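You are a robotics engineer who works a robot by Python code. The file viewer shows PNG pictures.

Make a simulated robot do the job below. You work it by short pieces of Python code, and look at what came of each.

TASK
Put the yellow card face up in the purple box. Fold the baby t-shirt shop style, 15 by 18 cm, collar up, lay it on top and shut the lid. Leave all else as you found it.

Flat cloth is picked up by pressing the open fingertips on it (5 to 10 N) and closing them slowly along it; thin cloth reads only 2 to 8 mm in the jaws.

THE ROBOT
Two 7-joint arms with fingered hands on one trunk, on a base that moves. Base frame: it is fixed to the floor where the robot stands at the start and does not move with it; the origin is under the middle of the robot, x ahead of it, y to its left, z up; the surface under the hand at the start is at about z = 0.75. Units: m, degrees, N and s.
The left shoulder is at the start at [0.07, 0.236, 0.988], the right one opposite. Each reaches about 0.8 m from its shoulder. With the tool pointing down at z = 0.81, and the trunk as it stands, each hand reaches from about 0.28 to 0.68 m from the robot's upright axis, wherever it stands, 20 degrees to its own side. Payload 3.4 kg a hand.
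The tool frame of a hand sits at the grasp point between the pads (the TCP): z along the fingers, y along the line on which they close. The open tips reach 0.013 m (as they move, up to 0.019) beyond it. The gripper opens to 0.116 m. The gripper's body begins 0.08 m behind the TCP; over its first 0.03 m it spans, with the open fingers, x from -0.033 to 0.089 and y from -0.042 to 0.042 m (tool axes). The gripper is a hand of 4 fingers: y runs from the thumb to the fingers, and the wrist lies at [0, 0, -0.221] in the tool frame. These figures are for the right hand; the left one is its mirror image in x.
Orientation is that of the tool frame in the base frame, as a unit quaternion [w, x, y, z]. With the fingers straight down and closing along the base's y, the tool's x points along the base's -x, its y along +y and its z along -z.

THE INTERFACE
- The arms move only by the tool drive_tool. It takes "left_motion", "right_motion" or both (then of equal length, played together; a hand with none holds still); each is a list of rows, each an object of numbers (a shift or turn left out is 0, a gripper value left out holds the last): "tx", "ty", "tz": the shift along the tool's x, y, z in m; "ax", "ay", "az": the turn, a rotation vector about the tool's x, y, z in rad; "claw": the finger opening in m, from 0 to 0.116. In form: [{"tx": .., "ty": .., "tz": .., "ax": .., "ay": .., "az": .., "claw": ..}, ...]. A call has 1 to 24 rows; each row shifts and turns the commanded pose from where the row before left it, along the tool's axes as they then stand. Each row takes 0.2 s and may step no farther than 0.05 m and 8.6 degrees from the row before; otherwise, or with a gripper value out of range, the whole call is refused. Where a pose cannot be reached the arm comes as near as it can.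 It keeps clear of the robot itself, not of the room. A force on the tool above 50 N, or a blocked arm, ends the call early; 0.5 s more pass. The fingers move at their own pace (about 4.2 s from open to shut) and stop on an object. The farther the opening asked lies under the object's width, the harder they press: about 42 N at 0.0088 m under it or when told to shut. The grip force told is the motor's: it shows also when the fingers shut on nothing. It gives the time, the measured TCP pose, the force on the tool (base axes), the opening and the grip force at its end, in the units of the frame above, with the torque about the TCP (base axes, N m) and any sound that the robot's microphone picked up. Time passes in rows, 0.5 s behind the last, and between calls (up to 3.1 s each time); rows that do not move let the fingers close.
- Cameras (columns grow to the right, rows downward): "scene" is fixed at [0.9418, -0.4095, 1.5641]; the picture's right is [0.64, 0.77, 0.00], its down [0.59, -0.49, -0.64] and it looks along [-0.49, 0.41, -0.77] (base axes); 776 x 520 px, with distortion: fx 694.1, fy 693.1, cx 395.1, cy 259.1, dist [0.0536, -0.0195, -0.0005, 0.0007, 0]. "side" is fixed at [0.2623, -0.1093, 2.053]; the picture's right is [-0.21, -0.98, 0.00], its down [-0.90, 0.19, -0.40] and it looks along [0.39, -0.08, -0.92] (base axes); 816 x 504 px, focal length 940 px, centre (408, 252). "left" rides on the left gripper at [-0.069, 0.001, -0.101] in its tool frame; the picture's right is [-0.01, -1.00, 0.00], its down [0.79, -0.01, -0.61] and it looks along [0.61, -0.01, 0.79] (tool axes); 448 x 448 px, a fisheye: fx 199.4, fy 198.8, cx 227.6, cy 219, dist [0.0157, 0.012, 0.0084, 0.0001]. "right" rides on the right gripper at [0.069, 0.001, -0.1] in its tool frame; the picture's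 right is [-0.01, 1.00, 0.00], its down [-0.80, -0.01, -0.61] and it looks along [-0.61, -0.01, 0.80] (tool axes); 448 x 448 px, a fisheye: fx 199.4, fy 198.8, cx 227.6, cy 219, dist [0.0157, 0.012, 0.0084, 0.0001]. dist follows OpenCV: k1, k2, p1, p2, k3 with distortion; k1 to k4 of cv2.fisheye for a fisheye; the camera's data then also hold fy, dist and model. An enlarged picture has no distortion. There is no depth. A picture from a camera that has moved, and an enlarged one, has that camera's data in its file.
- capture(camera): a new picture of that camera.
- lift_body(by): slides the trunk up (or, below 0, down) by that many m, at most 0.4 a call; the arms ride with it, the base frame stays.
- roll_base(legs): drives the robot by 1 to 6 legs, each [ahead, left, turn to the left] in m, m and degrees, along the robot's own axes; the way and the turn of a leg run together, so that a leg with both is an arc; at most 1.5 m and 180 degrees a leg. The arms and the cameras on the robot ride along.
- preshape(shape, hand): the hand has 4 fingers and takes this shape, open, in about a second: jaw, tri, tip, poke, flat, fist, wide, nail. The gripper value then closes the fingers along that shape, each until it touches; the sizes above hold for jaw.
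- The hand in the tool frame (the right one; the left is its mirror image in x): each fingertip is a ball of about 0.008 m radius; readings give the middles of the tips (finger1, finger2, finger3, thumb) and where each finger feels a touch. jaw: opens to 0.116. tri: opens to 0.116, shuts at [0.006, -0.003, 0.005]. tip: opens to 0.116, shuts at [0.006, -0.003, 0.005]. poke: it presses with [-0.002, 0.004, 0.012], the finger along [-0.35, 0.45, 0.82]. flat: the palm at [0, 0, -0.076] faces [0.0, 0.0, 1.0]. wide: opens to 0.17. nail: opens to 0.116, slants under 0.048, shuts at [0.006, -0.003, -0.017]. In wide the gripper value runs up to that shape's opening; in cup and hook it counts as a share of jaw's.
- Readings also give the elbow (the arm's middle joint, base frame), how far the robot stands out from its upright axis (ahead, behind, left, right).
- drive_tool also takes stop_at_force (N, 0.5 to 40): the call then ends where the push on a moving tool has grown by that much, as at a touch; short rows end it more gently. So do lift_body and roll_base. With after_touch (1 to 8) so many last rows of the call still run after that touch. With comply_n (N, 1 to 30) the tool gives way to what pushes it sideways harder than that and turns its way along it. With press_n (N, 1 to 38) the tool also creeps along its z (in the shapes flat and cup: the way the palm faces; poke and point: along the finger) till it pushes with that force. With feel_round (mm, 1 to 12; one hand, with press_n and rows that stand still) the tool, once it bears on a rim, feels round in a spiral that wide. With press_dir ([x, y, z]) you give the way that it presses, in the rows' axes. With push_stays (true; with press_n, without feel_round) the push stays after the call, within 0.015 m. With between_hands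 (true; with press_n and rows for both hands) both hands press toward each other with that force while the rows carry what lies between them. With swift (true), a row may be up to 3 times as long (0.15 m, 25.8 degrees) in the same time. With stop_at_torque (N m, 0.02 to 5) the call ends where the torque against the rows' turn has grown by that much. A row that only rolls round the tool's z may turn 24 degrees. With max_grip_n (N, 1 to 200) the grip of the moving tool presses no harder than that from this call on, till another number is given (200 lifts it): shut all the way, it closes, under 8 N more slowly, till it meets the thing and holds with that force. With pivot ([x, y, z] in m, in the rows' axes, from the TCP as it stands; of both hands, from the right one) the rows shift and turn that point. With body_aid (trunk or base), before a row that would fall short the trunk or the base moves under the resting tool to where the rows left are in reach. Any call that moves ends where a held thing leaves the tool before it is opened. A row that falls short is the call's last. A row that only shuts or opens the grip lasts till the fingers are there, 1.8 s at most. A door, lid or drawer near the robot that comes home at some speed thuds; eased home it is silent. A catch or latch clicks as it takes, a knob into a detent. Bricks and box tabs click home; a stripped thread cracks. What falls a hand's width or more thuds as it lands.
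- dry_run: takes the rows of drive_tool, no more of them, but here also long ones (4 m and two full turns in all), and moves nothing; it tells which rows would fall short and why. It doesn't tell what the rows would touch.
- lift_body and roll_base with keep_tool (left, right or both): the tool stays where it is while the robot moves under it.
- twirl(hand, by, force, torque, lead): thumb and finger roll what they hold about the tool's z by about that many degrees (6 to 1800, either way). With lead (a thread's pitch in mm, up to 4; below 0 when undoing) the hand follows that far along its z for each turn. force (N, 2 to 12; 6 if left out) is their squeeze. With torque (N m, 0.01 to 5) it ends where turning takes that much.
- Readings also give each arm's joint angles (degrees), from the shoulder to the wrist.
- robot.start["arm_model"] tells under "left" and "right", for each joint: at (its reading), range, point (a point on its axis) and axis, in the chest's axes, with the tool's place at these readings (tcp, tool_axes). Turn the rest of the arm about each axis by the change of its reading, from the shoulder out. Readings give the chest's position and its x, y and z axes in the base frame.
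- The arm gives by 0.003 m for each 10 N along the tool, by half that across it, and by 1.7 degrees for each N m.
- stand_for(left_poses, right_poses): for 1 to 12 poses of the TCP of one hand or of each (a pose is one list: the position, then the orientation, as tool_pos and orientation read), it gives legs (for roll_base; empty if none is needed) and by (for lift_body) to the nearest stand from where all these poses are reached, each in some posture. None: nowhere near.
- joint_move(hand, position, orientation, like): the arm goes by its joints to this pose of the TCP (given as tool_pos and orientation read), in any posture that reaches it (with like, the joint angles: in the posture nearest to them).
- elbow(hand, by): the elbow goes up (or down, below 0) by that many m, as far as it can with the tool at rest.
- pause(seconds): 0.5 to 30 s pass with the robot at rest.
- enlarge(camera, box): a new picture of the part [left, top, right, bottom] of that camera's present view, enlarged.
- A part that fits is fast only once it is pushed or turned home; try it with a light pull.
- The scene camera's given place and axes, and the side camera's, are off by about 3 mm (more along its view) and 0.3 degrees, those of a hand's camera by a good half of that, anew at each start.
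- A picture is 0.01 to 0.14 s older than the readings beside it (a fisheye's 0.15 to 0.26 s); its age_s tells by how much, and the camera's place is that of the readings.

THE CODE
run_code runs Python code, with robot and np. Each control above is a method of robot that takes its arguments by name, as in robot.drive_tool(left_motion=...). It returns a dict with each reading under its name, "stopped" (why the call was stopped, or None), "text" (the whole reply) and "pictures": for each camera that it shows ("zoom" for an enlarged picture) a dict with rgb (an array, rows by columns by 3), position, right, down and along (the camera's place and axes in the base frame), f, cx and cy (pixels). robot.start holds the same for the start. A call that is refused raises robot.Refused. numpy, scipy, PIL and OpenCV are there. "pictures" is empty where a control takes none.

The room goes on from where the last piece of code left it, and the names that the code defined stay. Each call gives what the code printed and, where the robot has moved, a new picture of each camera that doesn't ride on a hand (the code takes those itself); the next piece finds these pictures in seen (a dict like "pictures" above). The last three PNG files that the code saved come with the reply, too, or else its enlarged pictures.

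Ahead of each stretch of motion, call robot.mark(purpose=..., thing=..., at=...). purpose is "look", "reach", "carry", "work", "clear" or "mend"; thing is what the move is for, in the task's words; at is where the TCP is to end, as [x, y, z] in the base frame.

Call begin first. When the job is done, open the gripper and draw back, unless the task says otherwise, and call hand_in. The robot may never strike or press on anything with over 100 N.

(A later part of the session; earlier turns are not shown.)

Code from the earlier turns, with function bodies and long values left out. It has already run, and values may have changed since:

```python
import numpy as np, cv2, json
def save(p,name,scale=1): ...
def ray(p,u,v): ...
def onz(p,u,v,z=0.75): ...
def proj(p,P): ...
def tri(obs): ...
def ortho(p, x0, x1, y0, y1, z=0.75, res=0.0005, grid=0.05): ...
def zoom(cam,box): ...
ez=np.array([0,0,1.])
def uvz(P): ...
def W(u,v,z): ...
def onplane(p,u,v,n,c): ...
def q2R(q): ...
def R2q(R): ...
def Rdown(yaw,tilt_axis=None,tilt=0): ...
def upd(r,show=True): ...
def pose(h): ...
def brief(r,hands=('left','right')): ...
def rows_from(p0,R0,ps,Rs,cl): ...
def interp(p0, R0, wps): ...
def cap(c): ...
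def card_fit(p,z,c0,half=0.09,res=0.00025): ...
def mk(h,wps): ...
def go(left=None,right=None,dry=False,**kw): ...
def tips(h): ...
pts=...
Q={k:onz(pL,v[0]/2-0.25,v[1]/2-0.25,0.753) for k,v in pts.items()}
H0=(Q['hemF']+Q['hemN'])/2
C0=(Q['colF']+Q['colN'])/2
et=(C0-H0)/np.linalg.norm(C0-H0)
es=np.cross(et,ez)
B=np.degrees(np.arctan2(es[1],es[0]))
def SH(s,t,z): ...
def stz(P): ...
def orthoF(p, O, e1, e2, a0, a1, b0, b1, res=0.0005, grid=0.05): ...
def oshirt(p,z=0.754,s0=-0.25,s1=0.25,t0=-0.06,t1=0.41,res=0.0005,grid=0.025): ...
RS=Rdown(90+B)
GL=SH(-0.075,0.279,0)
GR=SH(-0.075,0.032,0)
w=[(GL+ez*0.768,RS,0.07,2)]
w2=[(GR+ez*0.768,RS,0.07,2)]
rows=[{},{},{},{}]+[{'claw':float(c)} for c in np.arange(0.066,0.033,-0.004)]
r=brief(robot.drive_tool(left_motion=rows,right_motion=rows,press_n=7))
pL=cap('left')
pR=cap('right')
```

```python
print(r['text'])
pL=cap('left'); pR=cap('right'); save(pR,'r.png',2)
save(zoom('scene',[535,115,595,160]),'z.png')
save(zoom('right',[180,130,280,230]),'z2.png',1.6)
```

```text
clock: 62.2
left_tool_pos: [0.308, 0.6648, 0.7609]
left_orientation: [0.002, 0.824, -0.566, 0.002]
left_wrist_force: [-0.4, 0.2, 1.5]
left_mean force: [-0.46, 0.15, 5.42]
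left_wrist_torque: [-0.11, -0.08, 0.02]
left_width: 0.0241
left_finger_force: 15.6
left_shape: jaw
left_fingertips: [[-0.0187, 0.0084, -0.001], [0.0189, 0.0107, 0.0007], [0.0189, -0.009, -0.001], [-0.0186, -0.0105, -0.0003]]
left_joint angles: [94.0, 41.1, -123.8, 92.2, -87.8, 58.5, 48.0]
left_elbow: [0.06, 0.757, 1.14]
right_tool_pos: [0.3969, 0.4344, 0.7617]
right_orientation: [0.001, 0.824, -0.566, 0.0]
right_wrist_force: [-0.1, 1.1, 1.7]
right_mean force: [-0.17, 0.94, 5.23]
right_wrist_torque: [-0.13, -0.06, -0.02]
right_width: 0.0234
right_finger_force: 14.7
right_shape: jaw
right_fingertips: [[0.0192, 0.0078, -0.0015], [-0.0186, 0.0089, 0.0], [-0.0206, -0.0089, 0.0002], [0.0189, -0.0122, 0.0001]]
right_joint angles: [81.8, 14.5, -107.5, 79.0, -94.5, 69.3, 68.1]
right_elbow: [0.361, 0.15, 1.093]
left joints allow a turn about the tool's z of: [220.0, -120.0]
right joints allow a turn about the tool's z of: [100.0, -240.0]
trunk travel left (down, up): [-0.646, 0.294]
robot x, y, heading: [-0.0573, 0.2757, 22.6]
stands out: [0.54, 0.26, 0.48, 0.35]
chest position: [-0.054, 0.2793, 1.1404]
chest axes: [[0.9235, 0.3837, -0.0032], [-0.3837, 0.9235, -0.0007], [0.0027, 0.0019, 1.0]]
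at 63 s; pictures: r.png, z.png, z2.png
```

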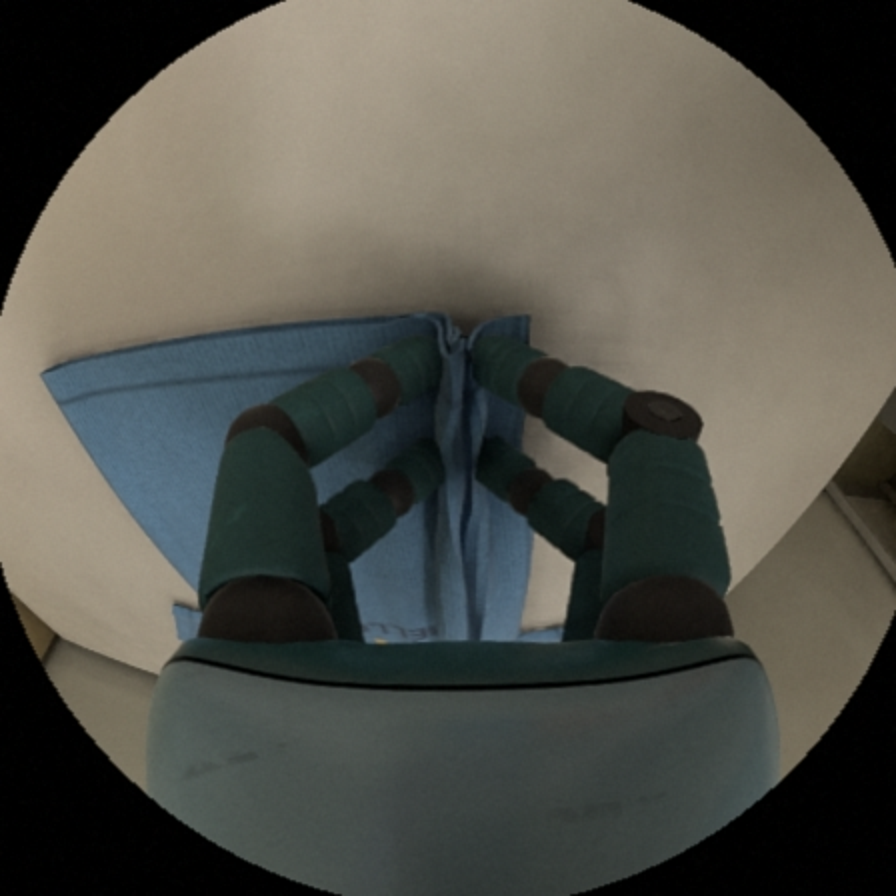

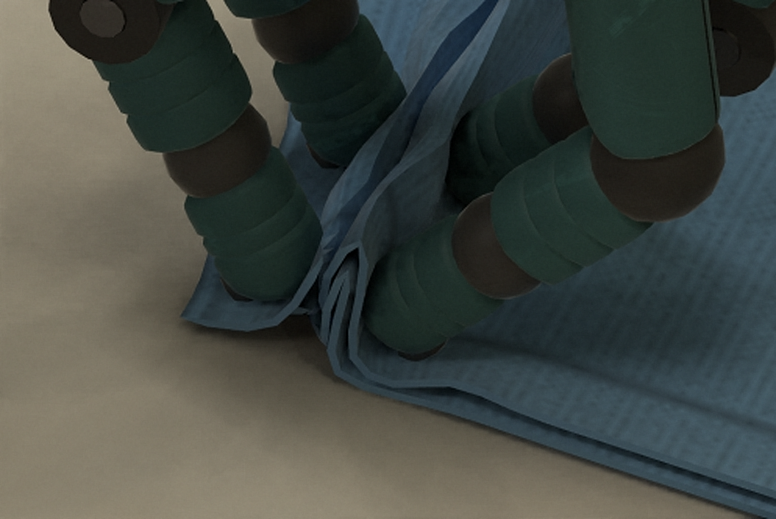

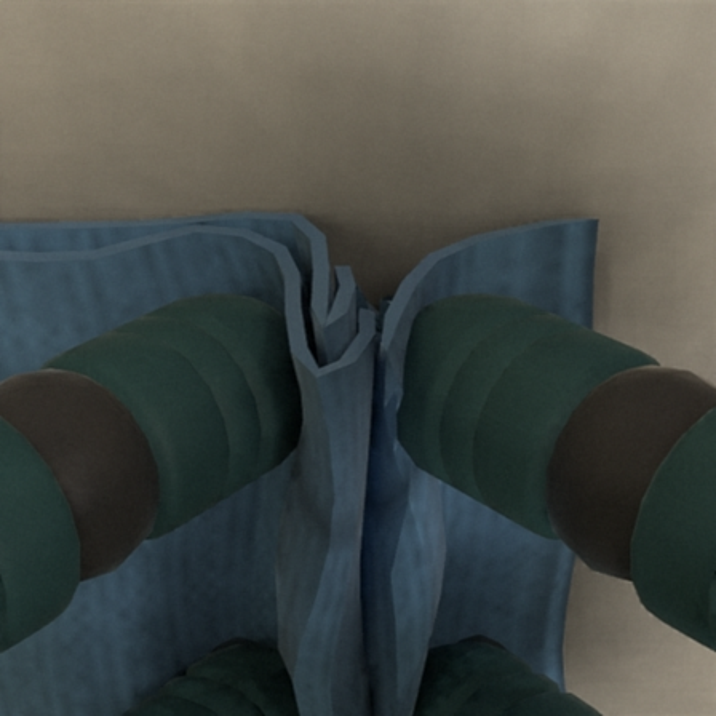

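```python
robot.mark(purpose='mend',thing='baby t-shirt',at=[float(x) for x in GL+ez*0.766])
rows=[{'claw':float(c),'ty':0.001,'tz':-0.0006 if i<4 else 0} for i,c in enumerate(np.linspace(0.038,0.078,9))]
r=brief(robot.drive_tool(left_motion=rows,right_motion=rows,press_n=5)); CMD={}
print(r['left_fingertips'],r['right_fingertips'])
```

```text
t 65.4 stopped None | clock: 65.4
  left p [0.2988, 0.6606, 0.7642] uvz [0.4245 0.5878 0.7642] F [0.0, -0.1, 6.1] w 0.0796 g 0.0 q [94.7, 42.5, -124.1, 95.0, -88.8, 58.5, 49.6] elb [0.2044 0.734  1.143 ]
  right p [0.3878, 0.4304, 0.764] uvz [0.4658 0.3444 0.764 ] F [-0.5, 0.6, 4.9] w 0.0792 g 0.0 q [82.2, 15.5, -107.8, 81.9, -95.3, 69.2, 70.1] elb [0.3846 0.0697 1.095 ]
   left joints allow a turn about the tool's z of: [220.0, -120.0]
   right joints allow a turn about the tool's z of: [100.0, -240.0]
[[-0.0191, 0.0474, 0.0041], [0.0193, 0.0483, 0.0051], [0.0193, -0.0486, 0.0049], [-0.019, -0.0474, 0.0052]] [[0.0188, 0.049, 0.0038], [-0.0183, 0.0499, 0.0034], [-0.0182, -0.0489, 0.0037], [0.0183, -0.0481, 0.0046]]
at 65 s; pictures: scene, side
```

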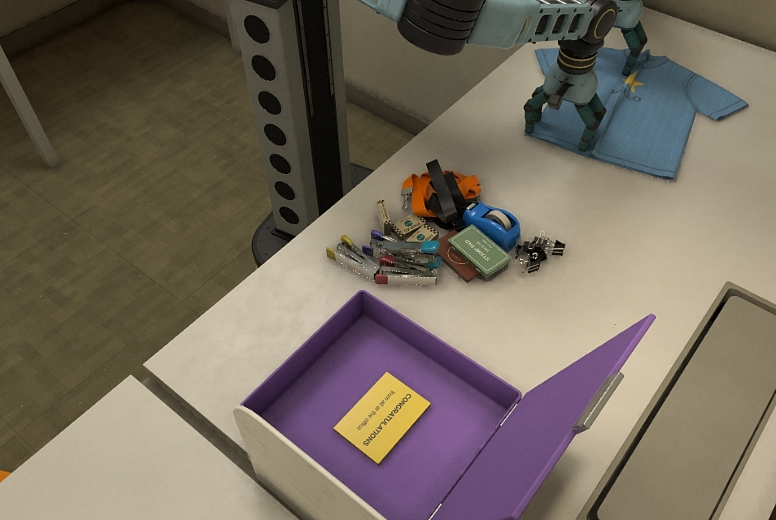

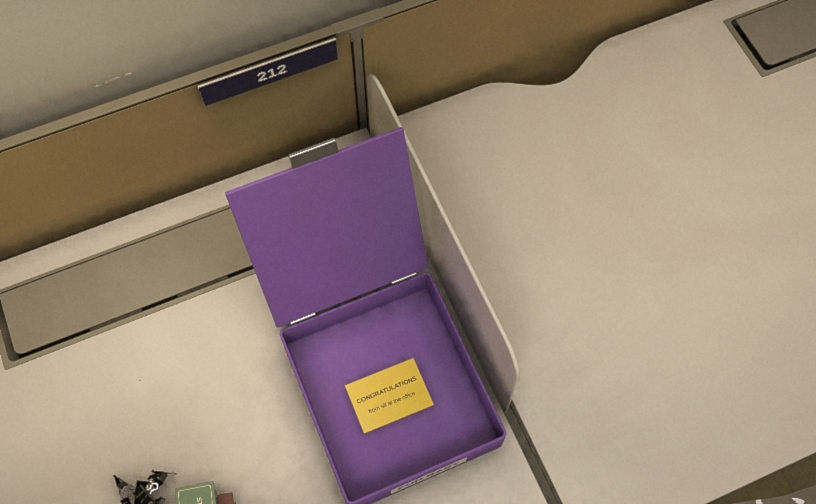

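```python
def both():
    global pL,pR
    pL=cap('left'); pR=cap('right')
    save(np.hstack([pL['rgb'],pR['rgb']]),'lr.png',1.8)
both()
save(zoom('scene',[510,30,776,200]),'z.png')
```

```text
at 66 s; pictures: lr.png, z.png
```

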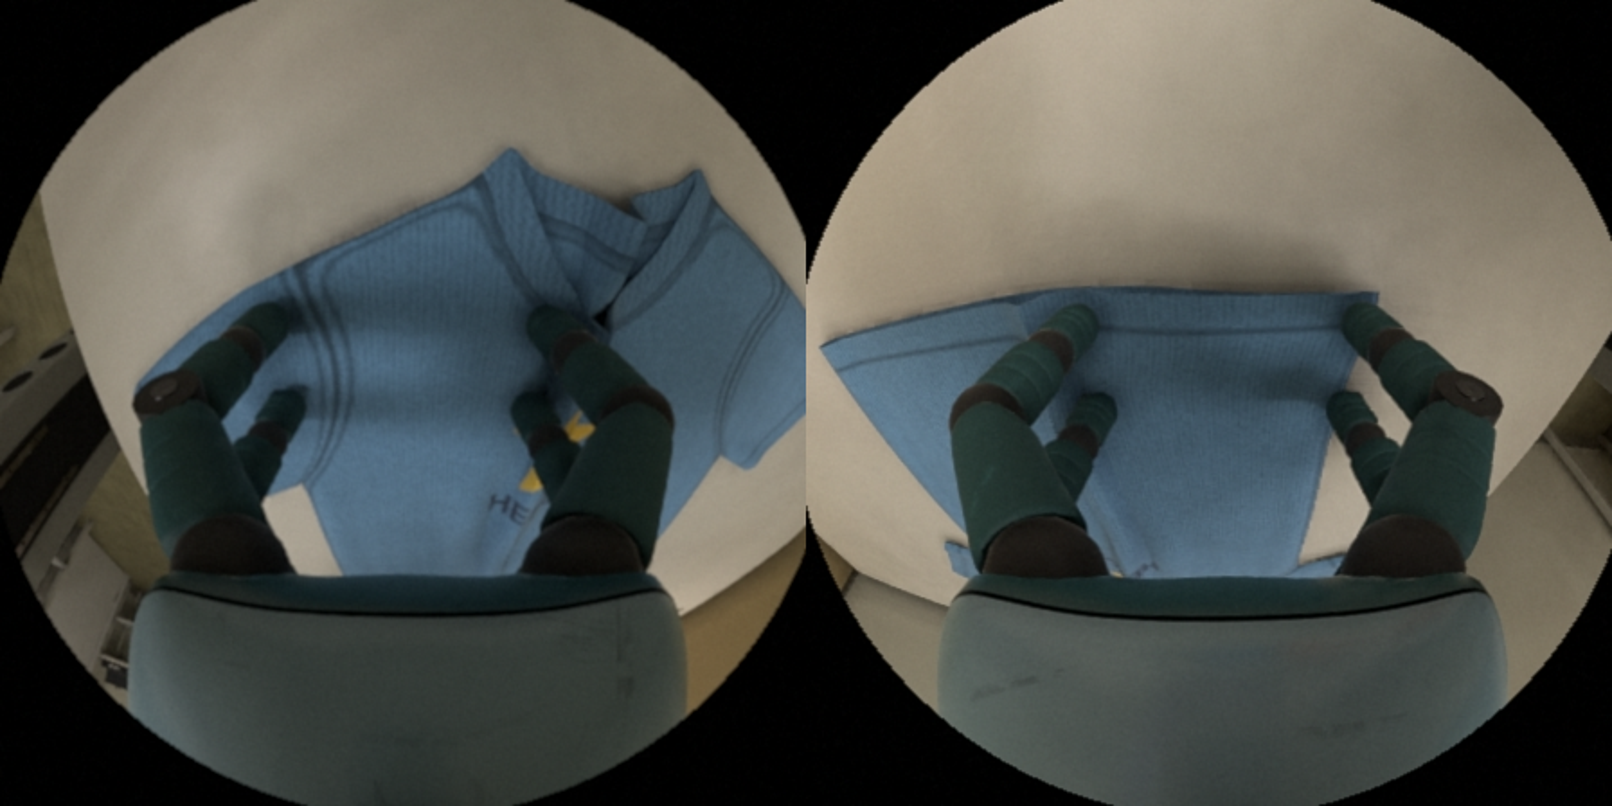

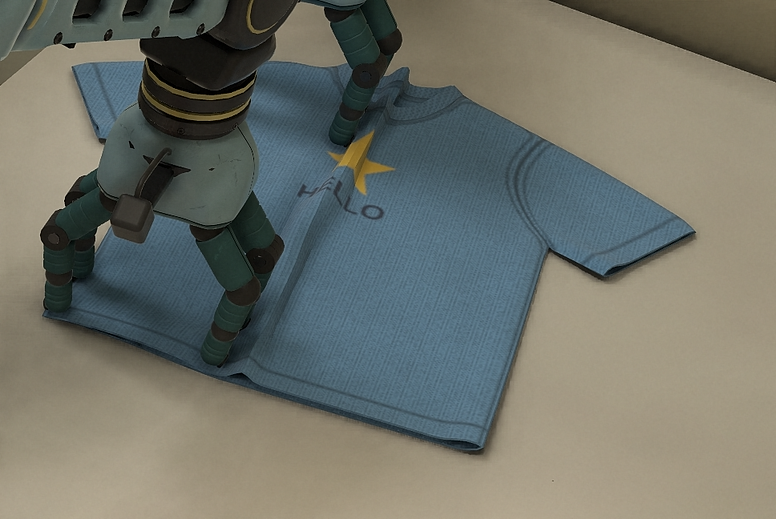

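```python
save(oshirt(pL,s0=-0.24,s1=0.06,t0=0.12,t1=0.38,res=0.0004),'a.png')
save(oshirt(pR,s0=-0.2,s1=0.14,t0=-0.03,t1=0.22,res=0.0004),'b.png')
for n,uv in dict(colN=(512,148),pit=(304,484),side=(340,570)).items(): print(n,stz(onz(pL,uv[0]/1.8,uv[1]/1.8,0.753)))
for n,uv in dict(hemN=(1378,293),side=(1323,450),pit=(1297,563)).items(): print(n,stz(onz(pR,uv[0]/1.8-448,uv[1]/1.8,0.753)))
print(stz(pose('left')[0]),stz(pose('right')[0]))
```

```text
colN [-0.0556  0.3513  0.753 ]
pit [-0.1386  0.2017  0.753 ]
side [-0.1346  0.0965  0.753 ]
hemN [-0.1412  0.0039  0.753 ]
side [-0.1336  0.0812  0.753 ]
pit [-0.1403  0.2002  0.753 ]
[-0.0848  0.2777  0.7642] [-0.0845  0.0309  0.764 ]
at 66 s; pictures: a.png, b.png
```

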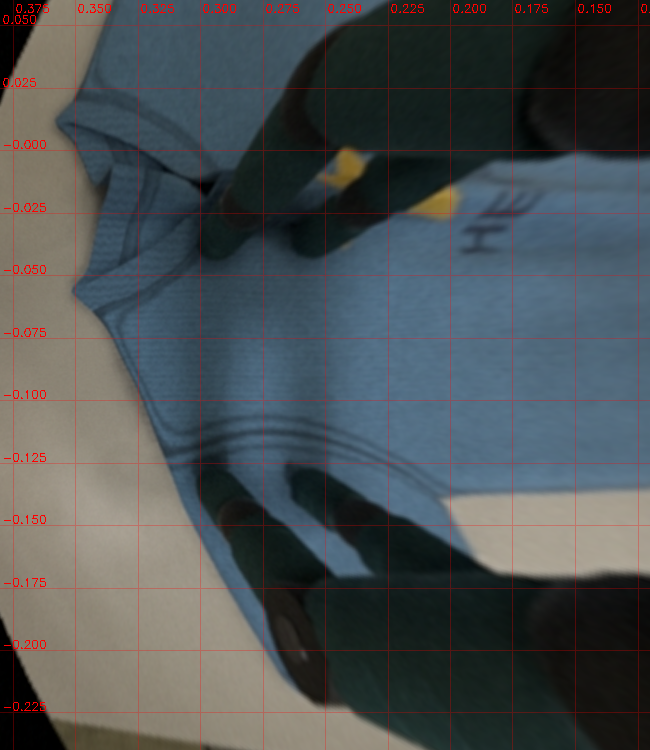

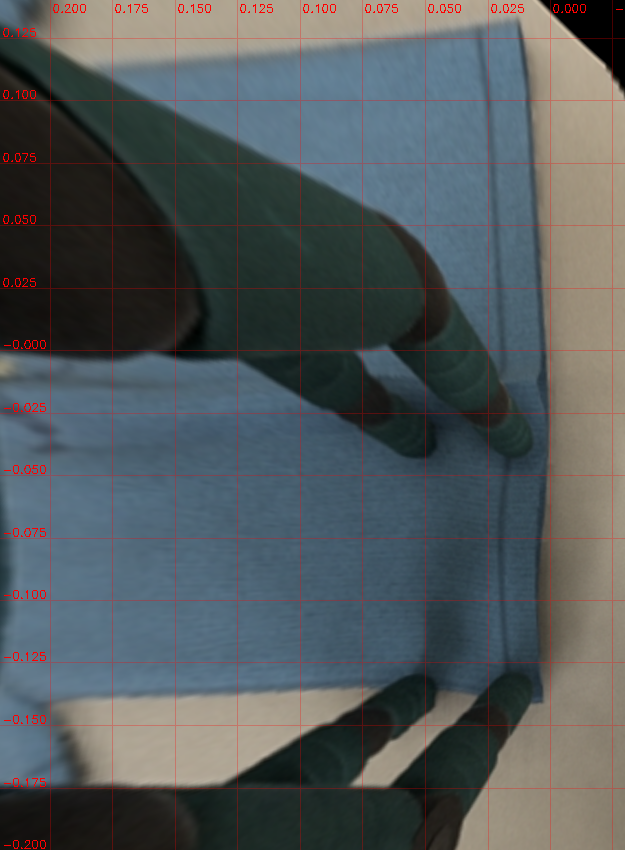

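```python
GL=SH(-0.083,0.291,0); GR=SH(-0.080,0.034,0)
robot.mark(purpose='reach',thing='baby t-shirt',at=[float(x) for x in GL+ez*0.762])
a,_=pose('left'); b,_=pose('right')
r=go(left=[([a[0],a[1],0.777],RS,None,2),(GL+ez*0.777,RS,0.036,8),(GL+ez*0.7665,RS,0.036,2)],
     right=[([b[0],b[1],0.777],RS,None,2),(GR+ez*0.777,RS,0.036,8),(GR+ez*0.7665,RS,0.036,2)])
rows=[{},{},{}]+[{'claw':c} for c in (0.031,0.026,0.021,0.016,0.0)]+[{}]
r=brief(robot.drive_tool(left_motion=rows,right_motion=rows,press_n=7)); CMD={}
print(r['left_fingertips'],r['right_fingertips'])
```

```text
t 66.7 stopped stopped in row 4 (left hand): the held thing left the tool; the commanded pose is now the measured one | clock: 66.7
  left p [0.2982, 0.664, 0.7738] uvz [0.4246 0.5912 0.7738] F [-0.7, 0.0, -0.9] w 0.0392 g 0.0 q [96.0, 43.3, -123.8, 96.0, -88.4, 60.2, 49.4] elb [0.2019 0.7365 1.148 ]
  right p [0.3889, 0.4316, 0.7754] uvz [0.4671 0.3454 0.7754] F [-0.1, 0.5, 0.3] w 0.032 g 0.0 q [83.3, 16.0, -107.0, 83.0, -94.4, 70.5, 70.2] elb [0.3852 0.0676 1.101 ]
   left joints allow a turn about the tool's z of: [220.0, -120.0]
   right joints allow a turn about the tool's z of: [100.0, -240.0]
   stopped in row 4 (left hand): the held thing left the tool; the commanded pose is now the measured one
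t 72.4 stopped None | clock: 72.4
  left p [0.2985, 0.6638, 0.7624] uvz [0.4248 0.591  0.7624] F [-0.7, 0.8, 7.5] w 0.014 g 29.7 q [94.2, 42.5, -123.8, 94.5, -89.2, 58.9, 49.3] elb [0.2044 0.734  1.141 ]
  right p [0.3885, 0.4316, 0.7622] uvz [0.4667 0.3455 0.7622] F [0.3, 1.3, 6.0] w 0.0155 g 30.5 q [81.8, 15.2, -107.6, 81.3, -95.3, 69.2, 69.8] elb [0.3838 0.0709 1.094 ]
   left joints allow a turn about the tool's z of: [220.0, -120.0]
   right joints allow a turn about the tool's z of: [100.0, -240.0]
[[-0.019, 0.0076, 0.001], [0.0185, 0.0081, 0.0028], [0.0198, -0.0077, 0.0021], [-0.0194, -0.0095, 0.0019]] [[0.019, 0.0065, 0.0016], [-0.0192, 0.0086, 0.0014], [-0.0186, -0.008, 0.001], [0.0185, -0.0093, 0.001]]
at 72 s; pictures: scene, side
```

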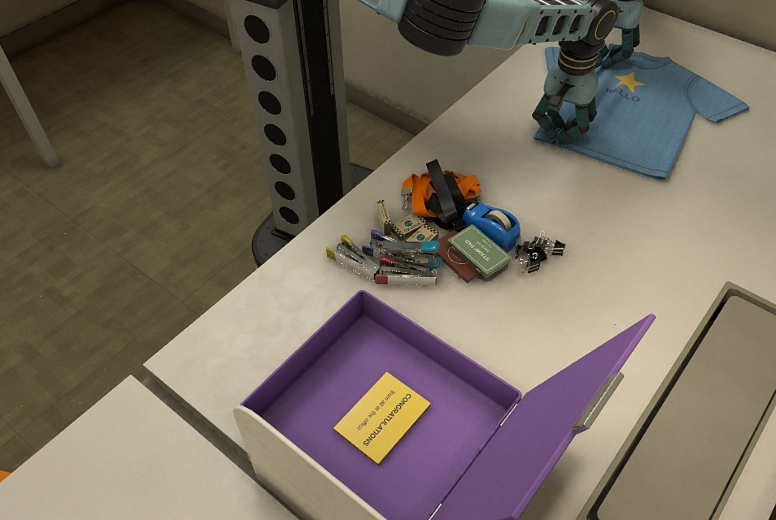

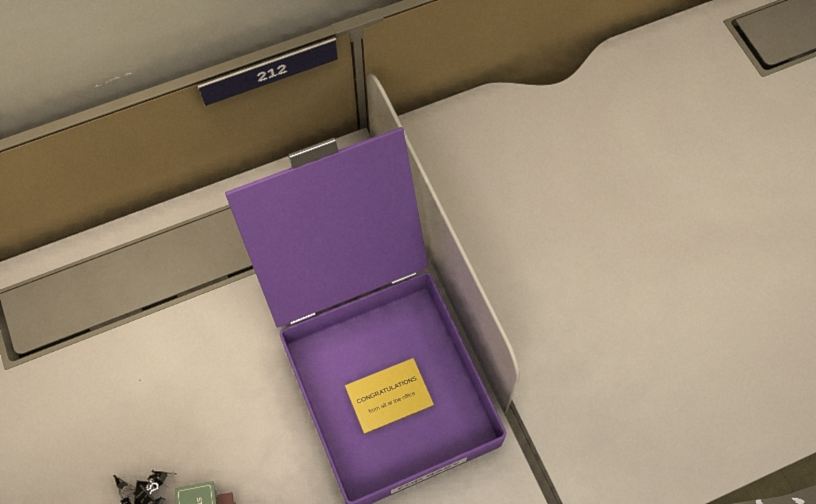

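```python
both()
save(zoom('scene',[525,110,585,155]),'z.png')
save(np.hstack([zoom('left',[170,110,290,230])['rgb'],zoom('right',[170,110,290,230])['rgb']]),'z2.png',1.6)
```

```text
at 72 s; pictures: lr.png, z.png, z2.png
```

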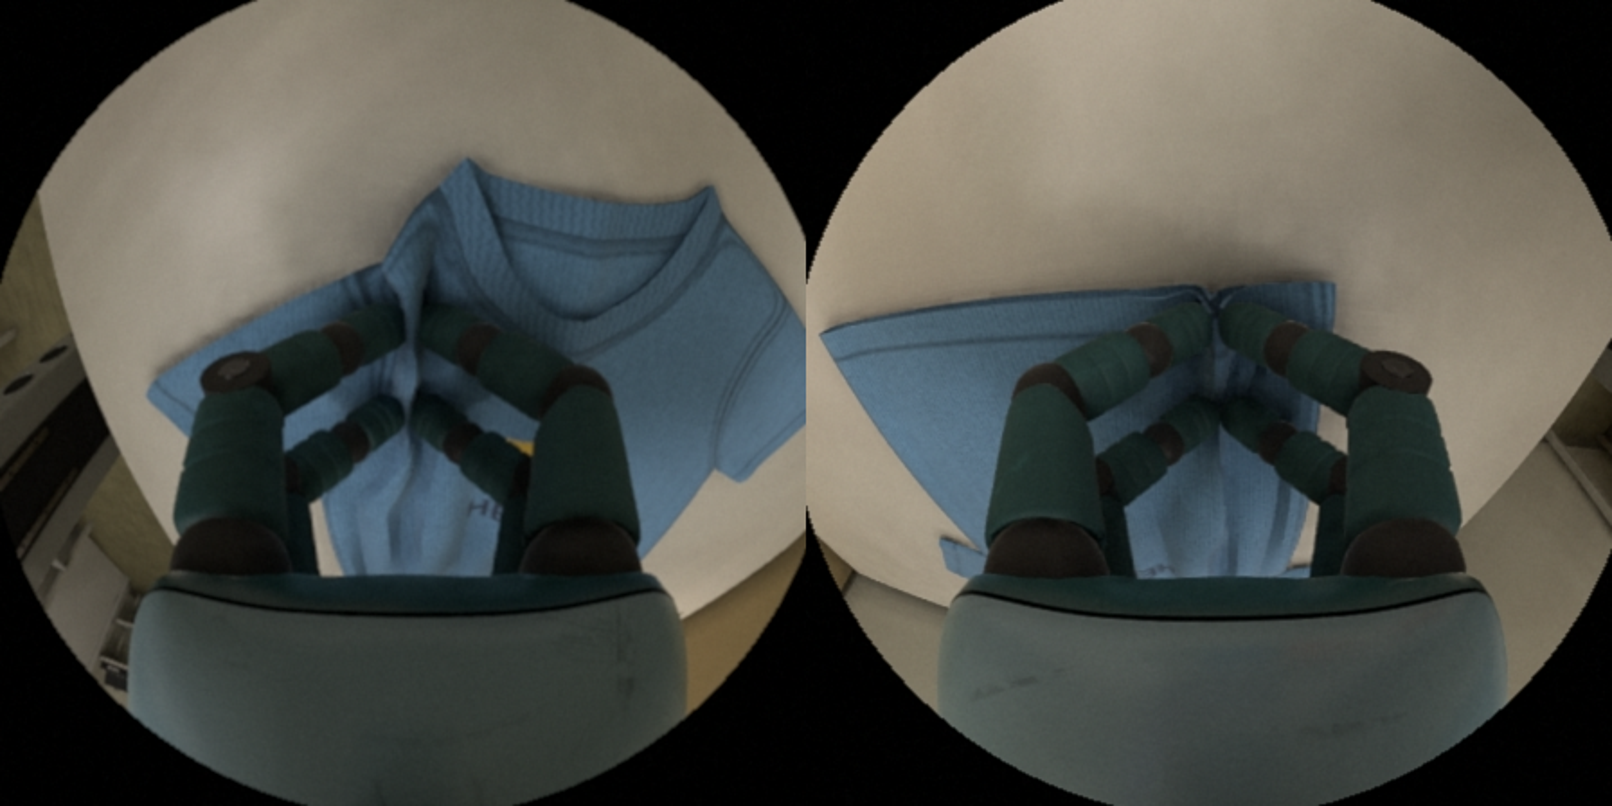

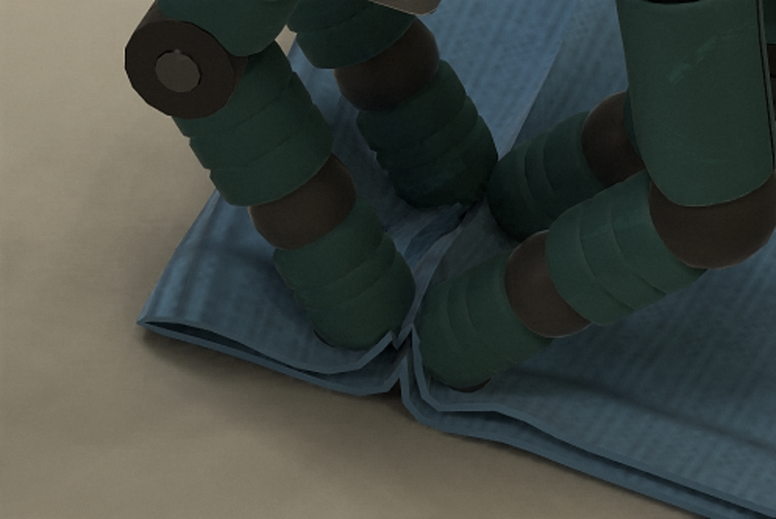

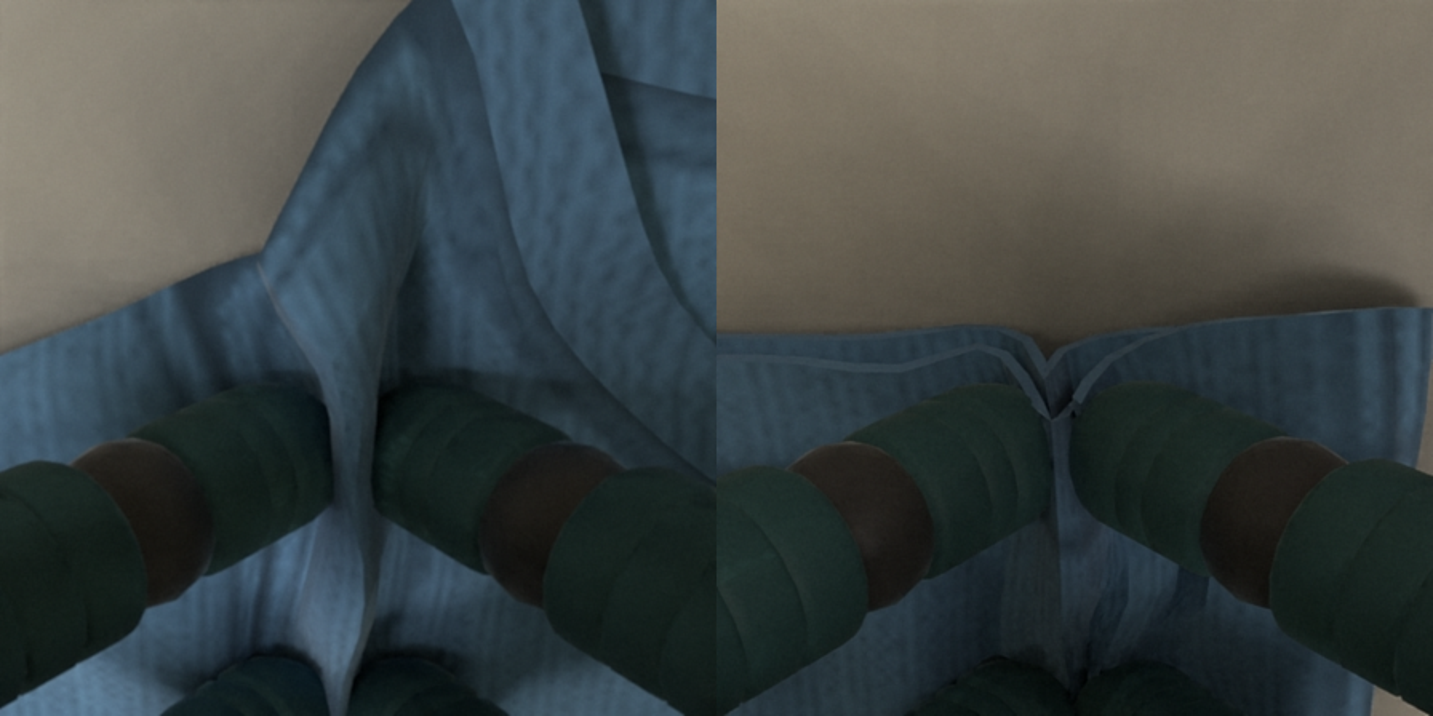

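```python
a,Ra=pose('left'); b,Rb=pose('right')
CMD={'left':(a-ez*0.002,Ra),'right':(b-ez*0.002,Rb)}
print(stz(a),stz(b))
tL=stz(a)[1]; tR=stz(b)[1]
robot.mark(purpose='work',thing='baby t-shirt',at=[float(x) for x in SH(-0.07,tL,1.07)])
r=go(left=[(SH(-0.083,tL,0.772),RS,None,2),(SH(-0.080,tL,0.805),RS,None,3)],right=[(SH(-0.082,tR,0.772),RS,None,2),(SH(-0.080,tR,0.805),RS,None,3)])
print(r['left_fingertips'],r['right_fingertips'])
```

```text
[-0.084   0.2808  0.7624] [-0.0834  0.0318  0.7622]
t 74.0 stopped None | clock: 74.0
  left p [0.3017, 0.6653, 0.8038] uvz [0.4283 0.5918 0.8038] F [-0.7, 0.3, -1.0] w 0.014 g 29.9 q [98.8, 44.9, -121.7, 97.6, -86.8, 64.2, 48.7] elb [0.1956 0.7409 1.158 ]
  right p [0.3916, 0.4328, 0.8041] uvz [0.47   0.346  0.8041] F [0.1, 1.2, -0.1] w 0.0155 g 30.1 q [85.9, 17.1, -105.0, 84.8, -92.6, 73.3, 70.2] elb [0.3873 0.063  1.114 ]
   left joints allow a turn about the tool's z of: [220.0, -130.0]
   right joints allow a turn about the tool's z of: [100.0, -240.0]
[[-0.019, 0.0076, 0.001], [0.0185, 0.0081, 0.0028], [0.0198, -0.0077, 0.0021], [-0.0194, -0.0095, 0.0019]] [[0.019, 0.0065, 0.0016], [-0.0192, 0.0086, 0.0014], [-0.0186, -0.008, 0.001], [0.0185, -0.0093, 0.001]]
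at 74 s; pictures: scene, side
```

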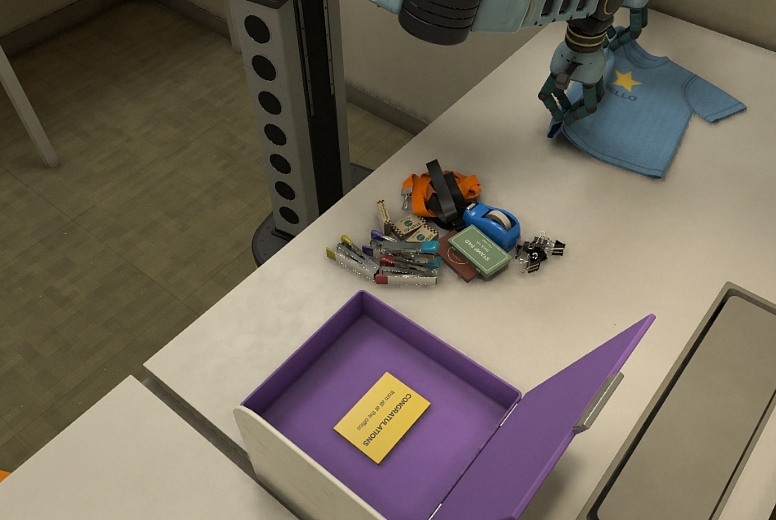

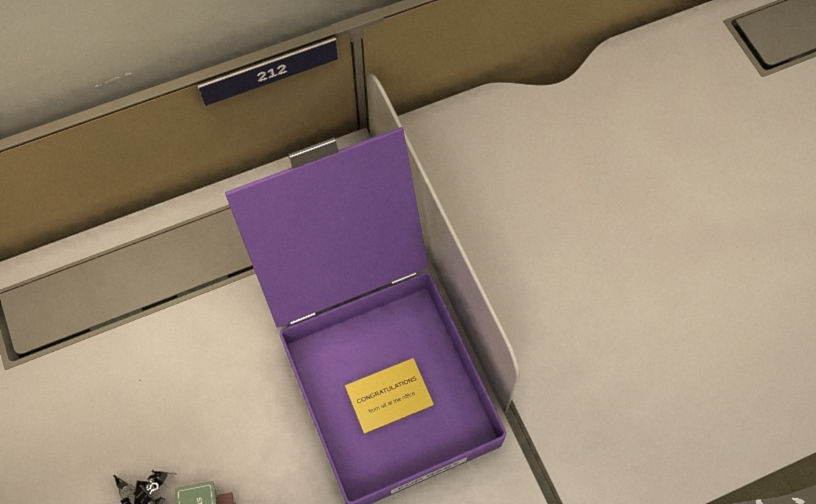

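```python
both()
save(zoom('scene',[515,80,605,160]),'z.png')
save(np.hstack([zoom('left',[170,110,290,230])['rgb'],zoom('right',[170,110,290,230])['rgb']]),'z2.png',1.6)
```

```text
at 76 s; pictures: lr.png, z.png, z2.png
```

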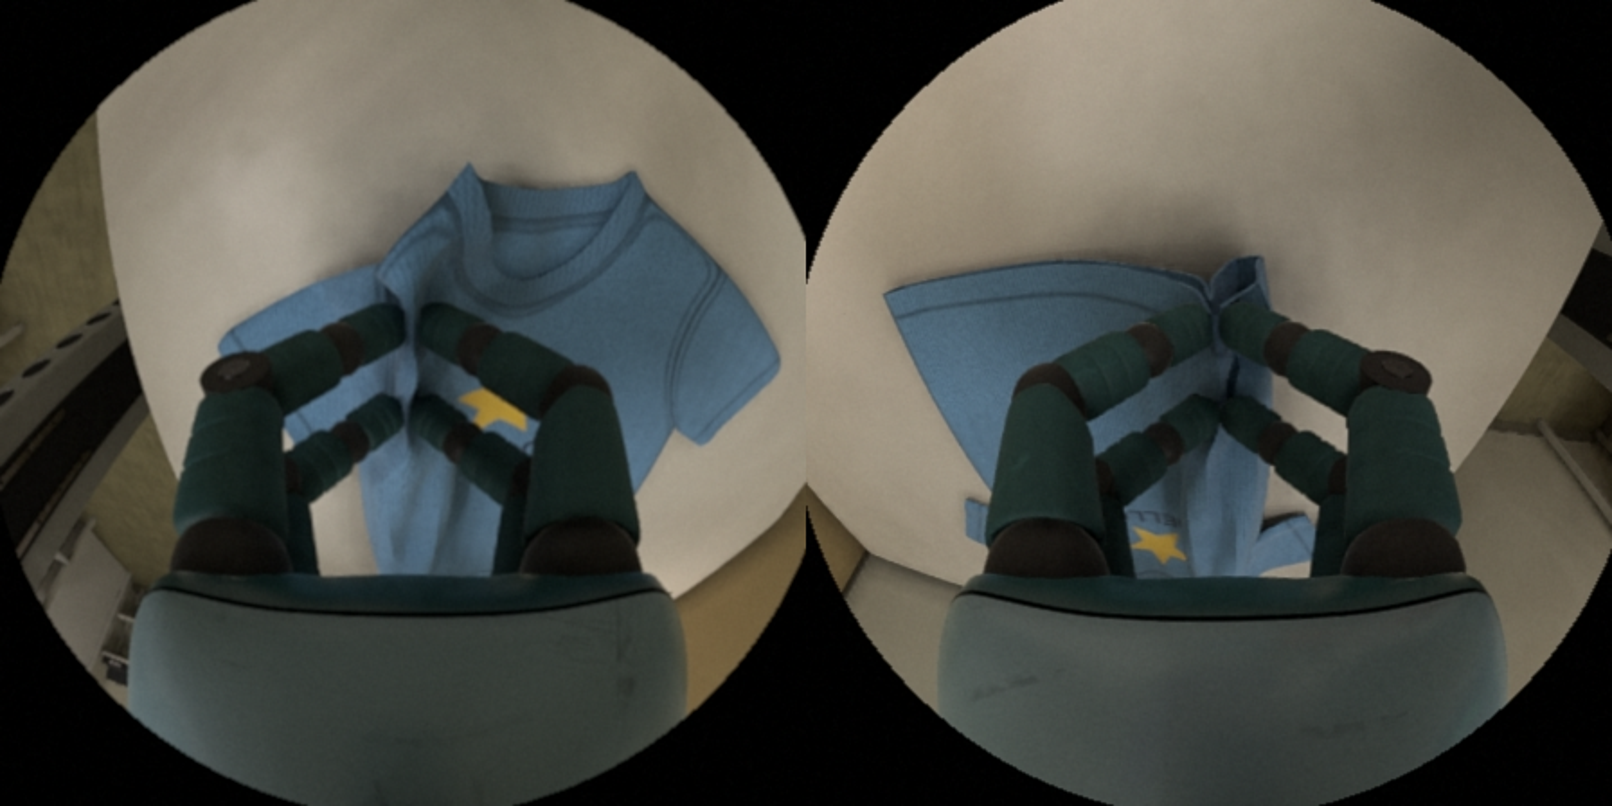

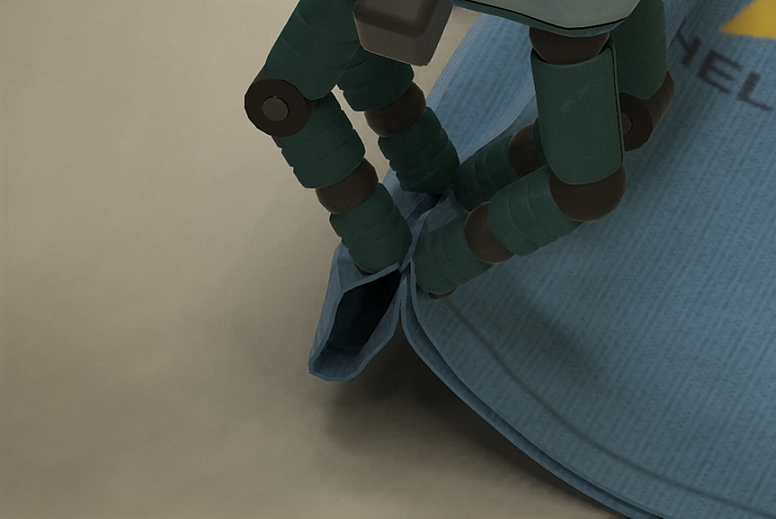

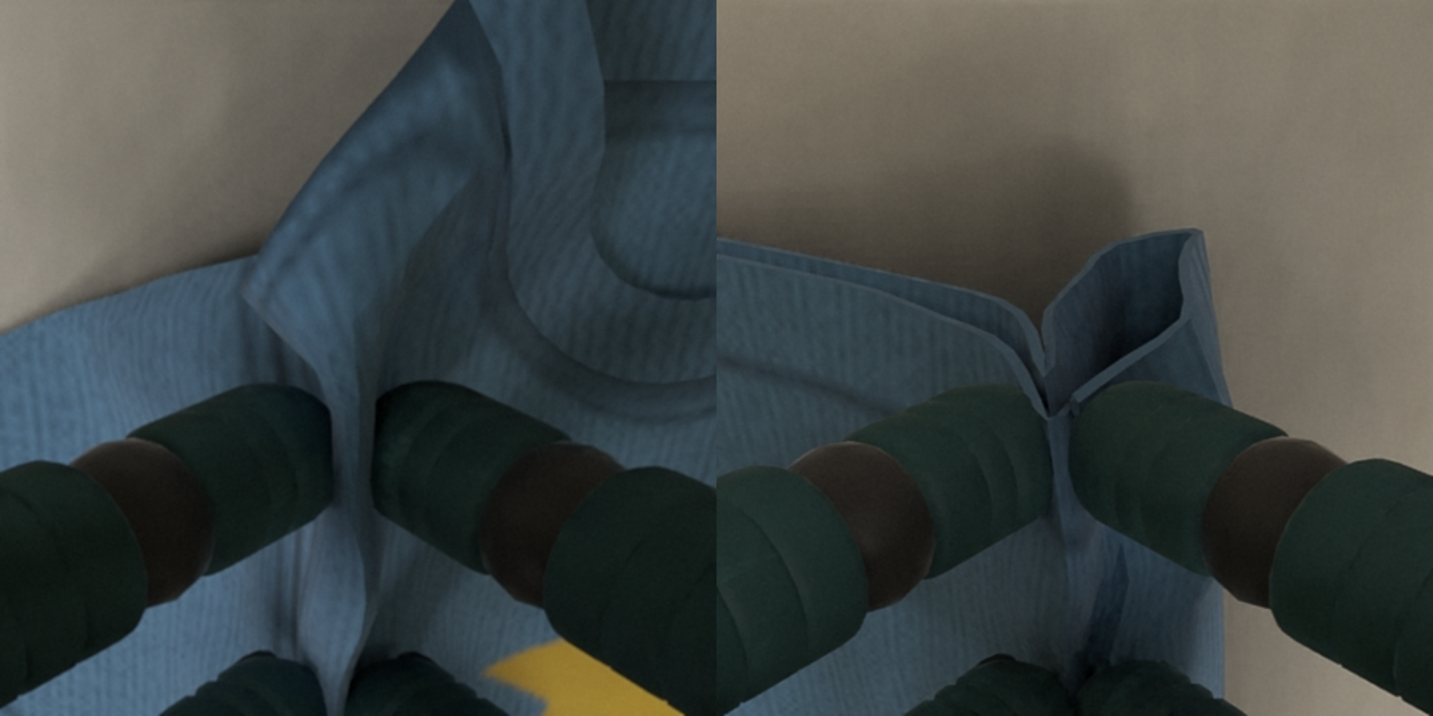

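```python
tL2=tL+0.002; tR2=tR-0.002
def two(path,dry=False,**kw):
    # path: (s,z,tilt,n[,claw]) ; s may be (sL,sR)
    L=[];R_=[]
    for w in path:
        s,z,tilt,n=w[:4]; c=w[4] if len(w)>4 else None
        sL,sR=s if isinstance(s,tuple) else (s,s); zL,zR=z if isinstance(z,tuple) else (z,z)
        Rr=Rdown(90+B,et,-tilt)
        L.append((SH(sL,tL2,zL),Rr,c,n)); R_.append((SH(sR,tR2,zR),Rr,c,n))
    return go(left=L,right=R_,dry=dry,**kw)
robot.mark(purpose='work',thing='baby t-shirt',at=[float(x) for x in SH(-0.12,tL2,1.07)])
r=two([(-0.078,0.87,0,3),(-0.09,0.96,0,4),(-0.11,1.04,0,4),(-0.12,1.07,0,3)])
```

```text
t 79.3 stopped None | clock: 79.3
  left p [0.2649, 0.6539, 1.0693] uvz [0.3899 0.588  1.0693] F [-0.2, -0.3, -0.5] w 0.014 g 29.7 q [126.9, 52.5, -107.8, 104.6, -65.8, 96.4, 48.4] elb [0.1372 0.7548 1.247 ]
  right p [0.3565, 0.4171, 1.0693] uvz [0.4325 0.3377 1.0693] F [-0.1, 1.9, -0.4] w 0.0151 g 29.9 q [110.3, 21.1, -87.2, 92.0, -70.6, 99.0, 74.4] elb [0.3708 0.0419 1.234 ]
   left joints allow a turn about the tool's z of: [220.0, -130.0]
   right joints allow a turn about the tool's z of: [100.0, -240.0]
at 79 s; pictures: scene, side
```

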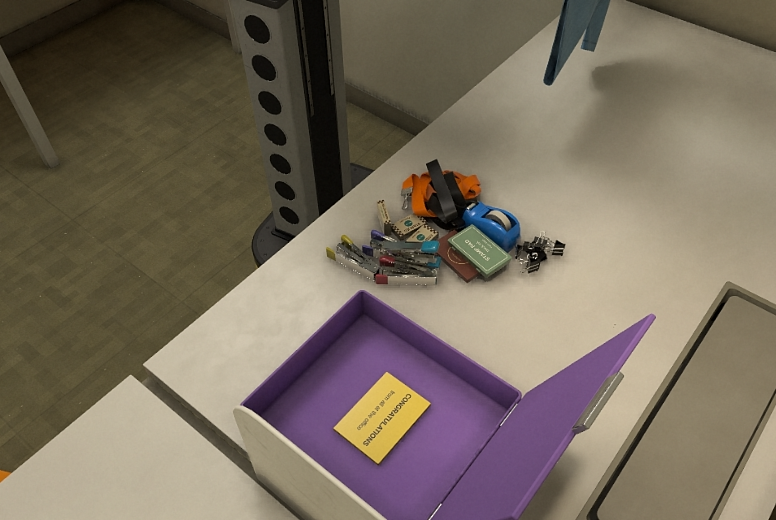

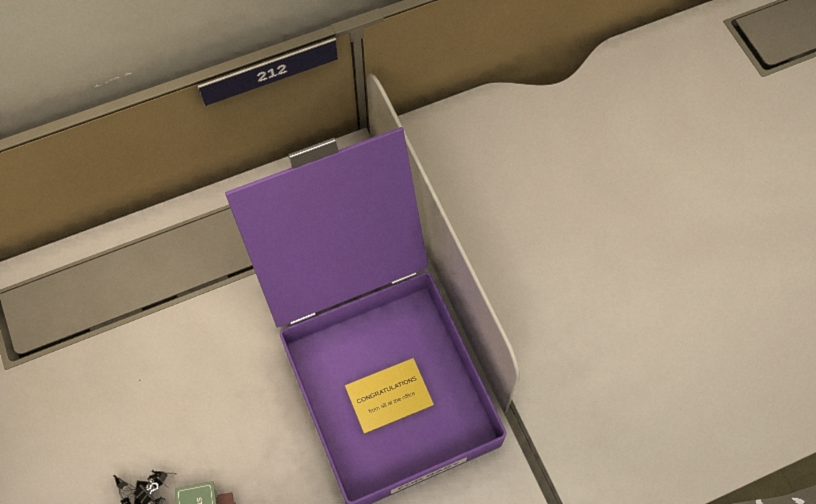

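```python
both()
save(zoom('scene',[480,0,720,170]),'z.png')
```

```text
at 81 s; pictures: lr.png, z.png
```

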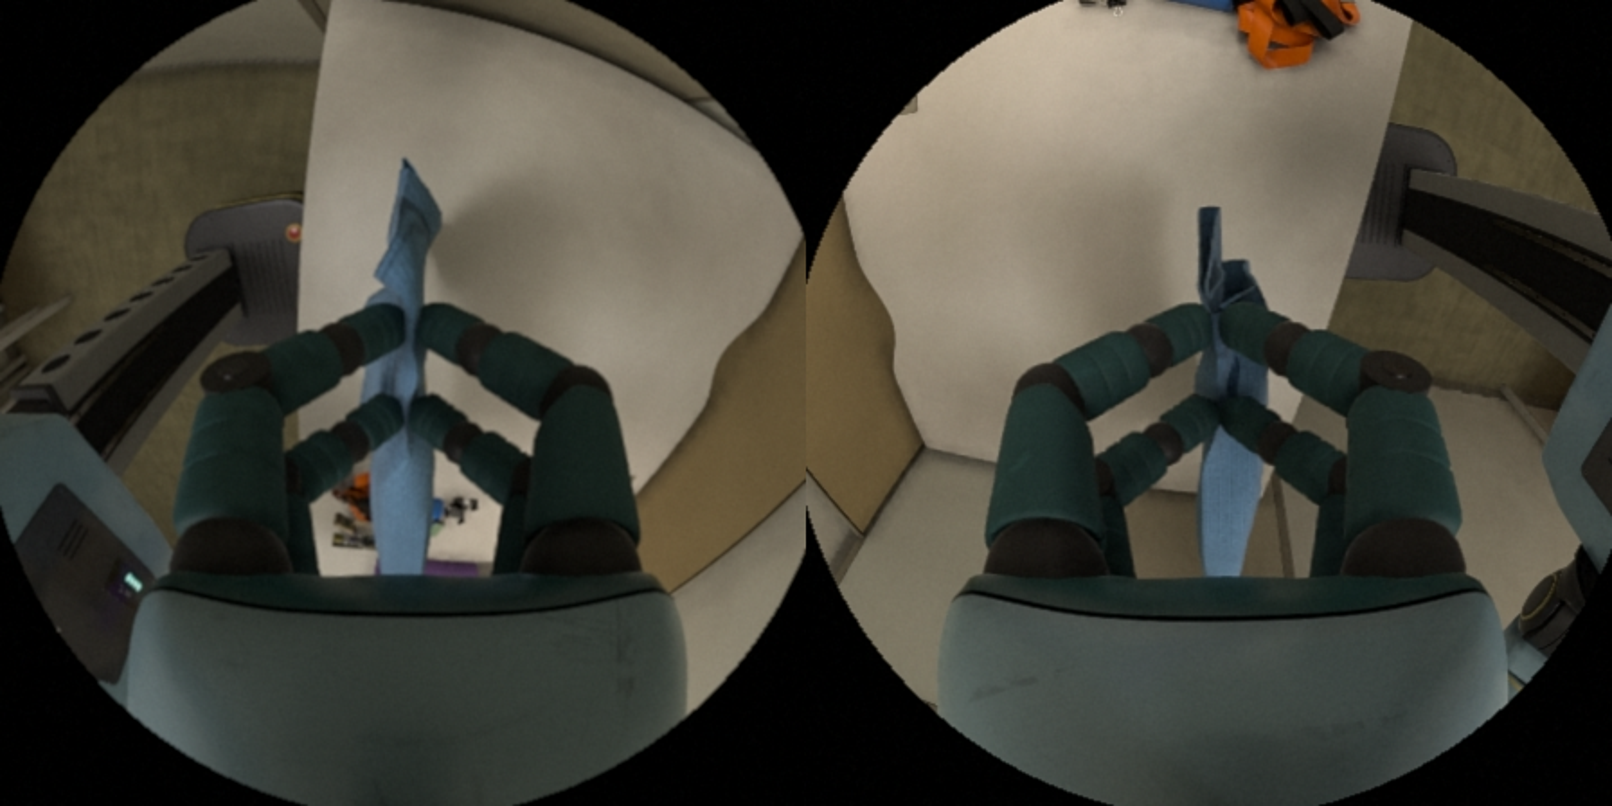

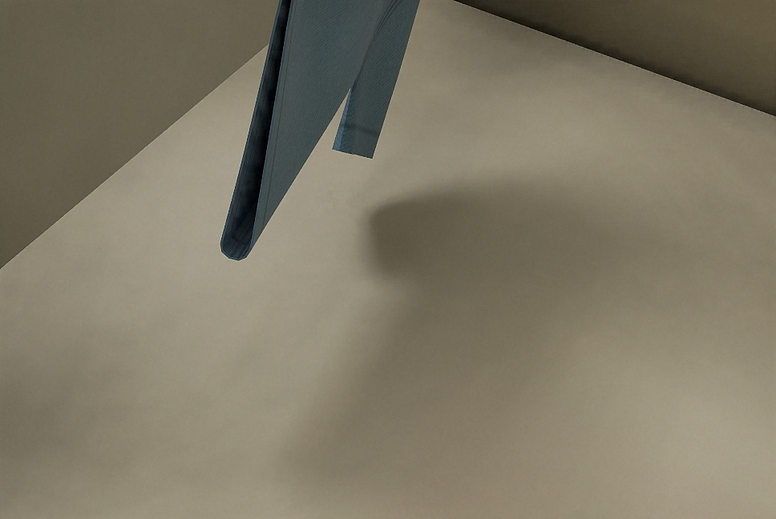

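```python
zz=zoom('scene',[480,0,720,170])
def ont(p,u,v,t): return stz(onplane(p,u,v,et,H0@et+t))
print('hem bottom',ont(zz,235,259,0.003),'sleeve tip',ont(zz,372,157,0.258),'cuff low',ont(zz,333,149,0.187))
print(stz(tri([(zz,236,259),(pR,1209/1.8-448,208/1.8)])[0]))
```

```text
hem bottom [-0.1116  0.003   0.867 ] sleeve tip [-0.1029  0.258   0.7846] cuff low [-0.113   0.187   0.8282]
[-0.1123  0.0028  0.8671]
at 84 s; pictures: 121_zoom.png
```

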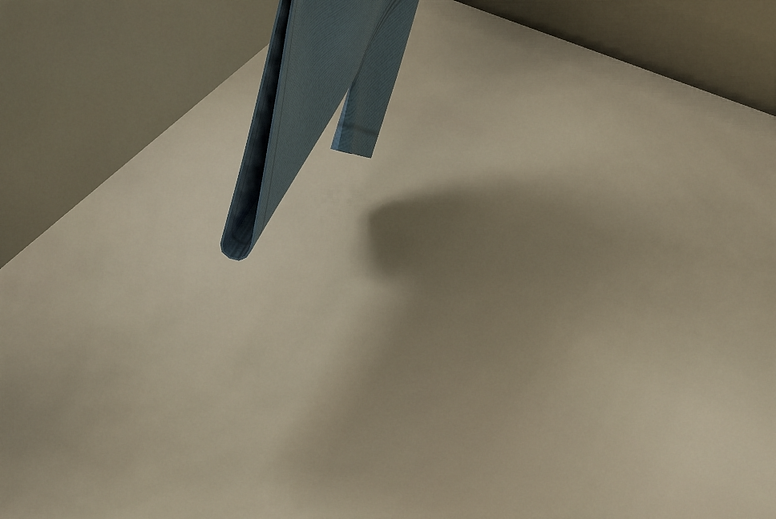

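```python
robot.mark(purpose='work',thing='baby t-shirt',at=[float(x) for x in SH(0.07,tL2,0.905)])
path=[(-0.112,1.04,3,3),(-0.01,0.962,12,8),(0.07,0.905,20,7)]
r=two(path)
```

```text
t 87.9 stopped None | clock: 87.9
  left p [0.4417, 0.7216, 0.903] uvz [0.5767 0.6191 0.903 ] F [0.0, 0.0, -0.9] w 0.0133 g 29.3 q [103.8, 36.6, -116.0, 78.5, -88.6, 59.6, 41.2] elb [0.2224 0.712  1.184 ]
  right p [0.5337, 0.4851, 0.9038] uvz [0.6197 0.369  0.9038] F [-0.7, 1.3, -0.1] w 0.0148 g 29.7 q [93.6, 10.3, -101.0, 64.4, -99.2, 71.2, 58.7] elb [0.3859 0.096  1.152 ]
   left joints allow a turn about the tool's z of: [210.0, -130.0]
   right joints allow a turn about the tool's z of: [110.0, -230.0]
at 88 s; pictures: scene, side
```

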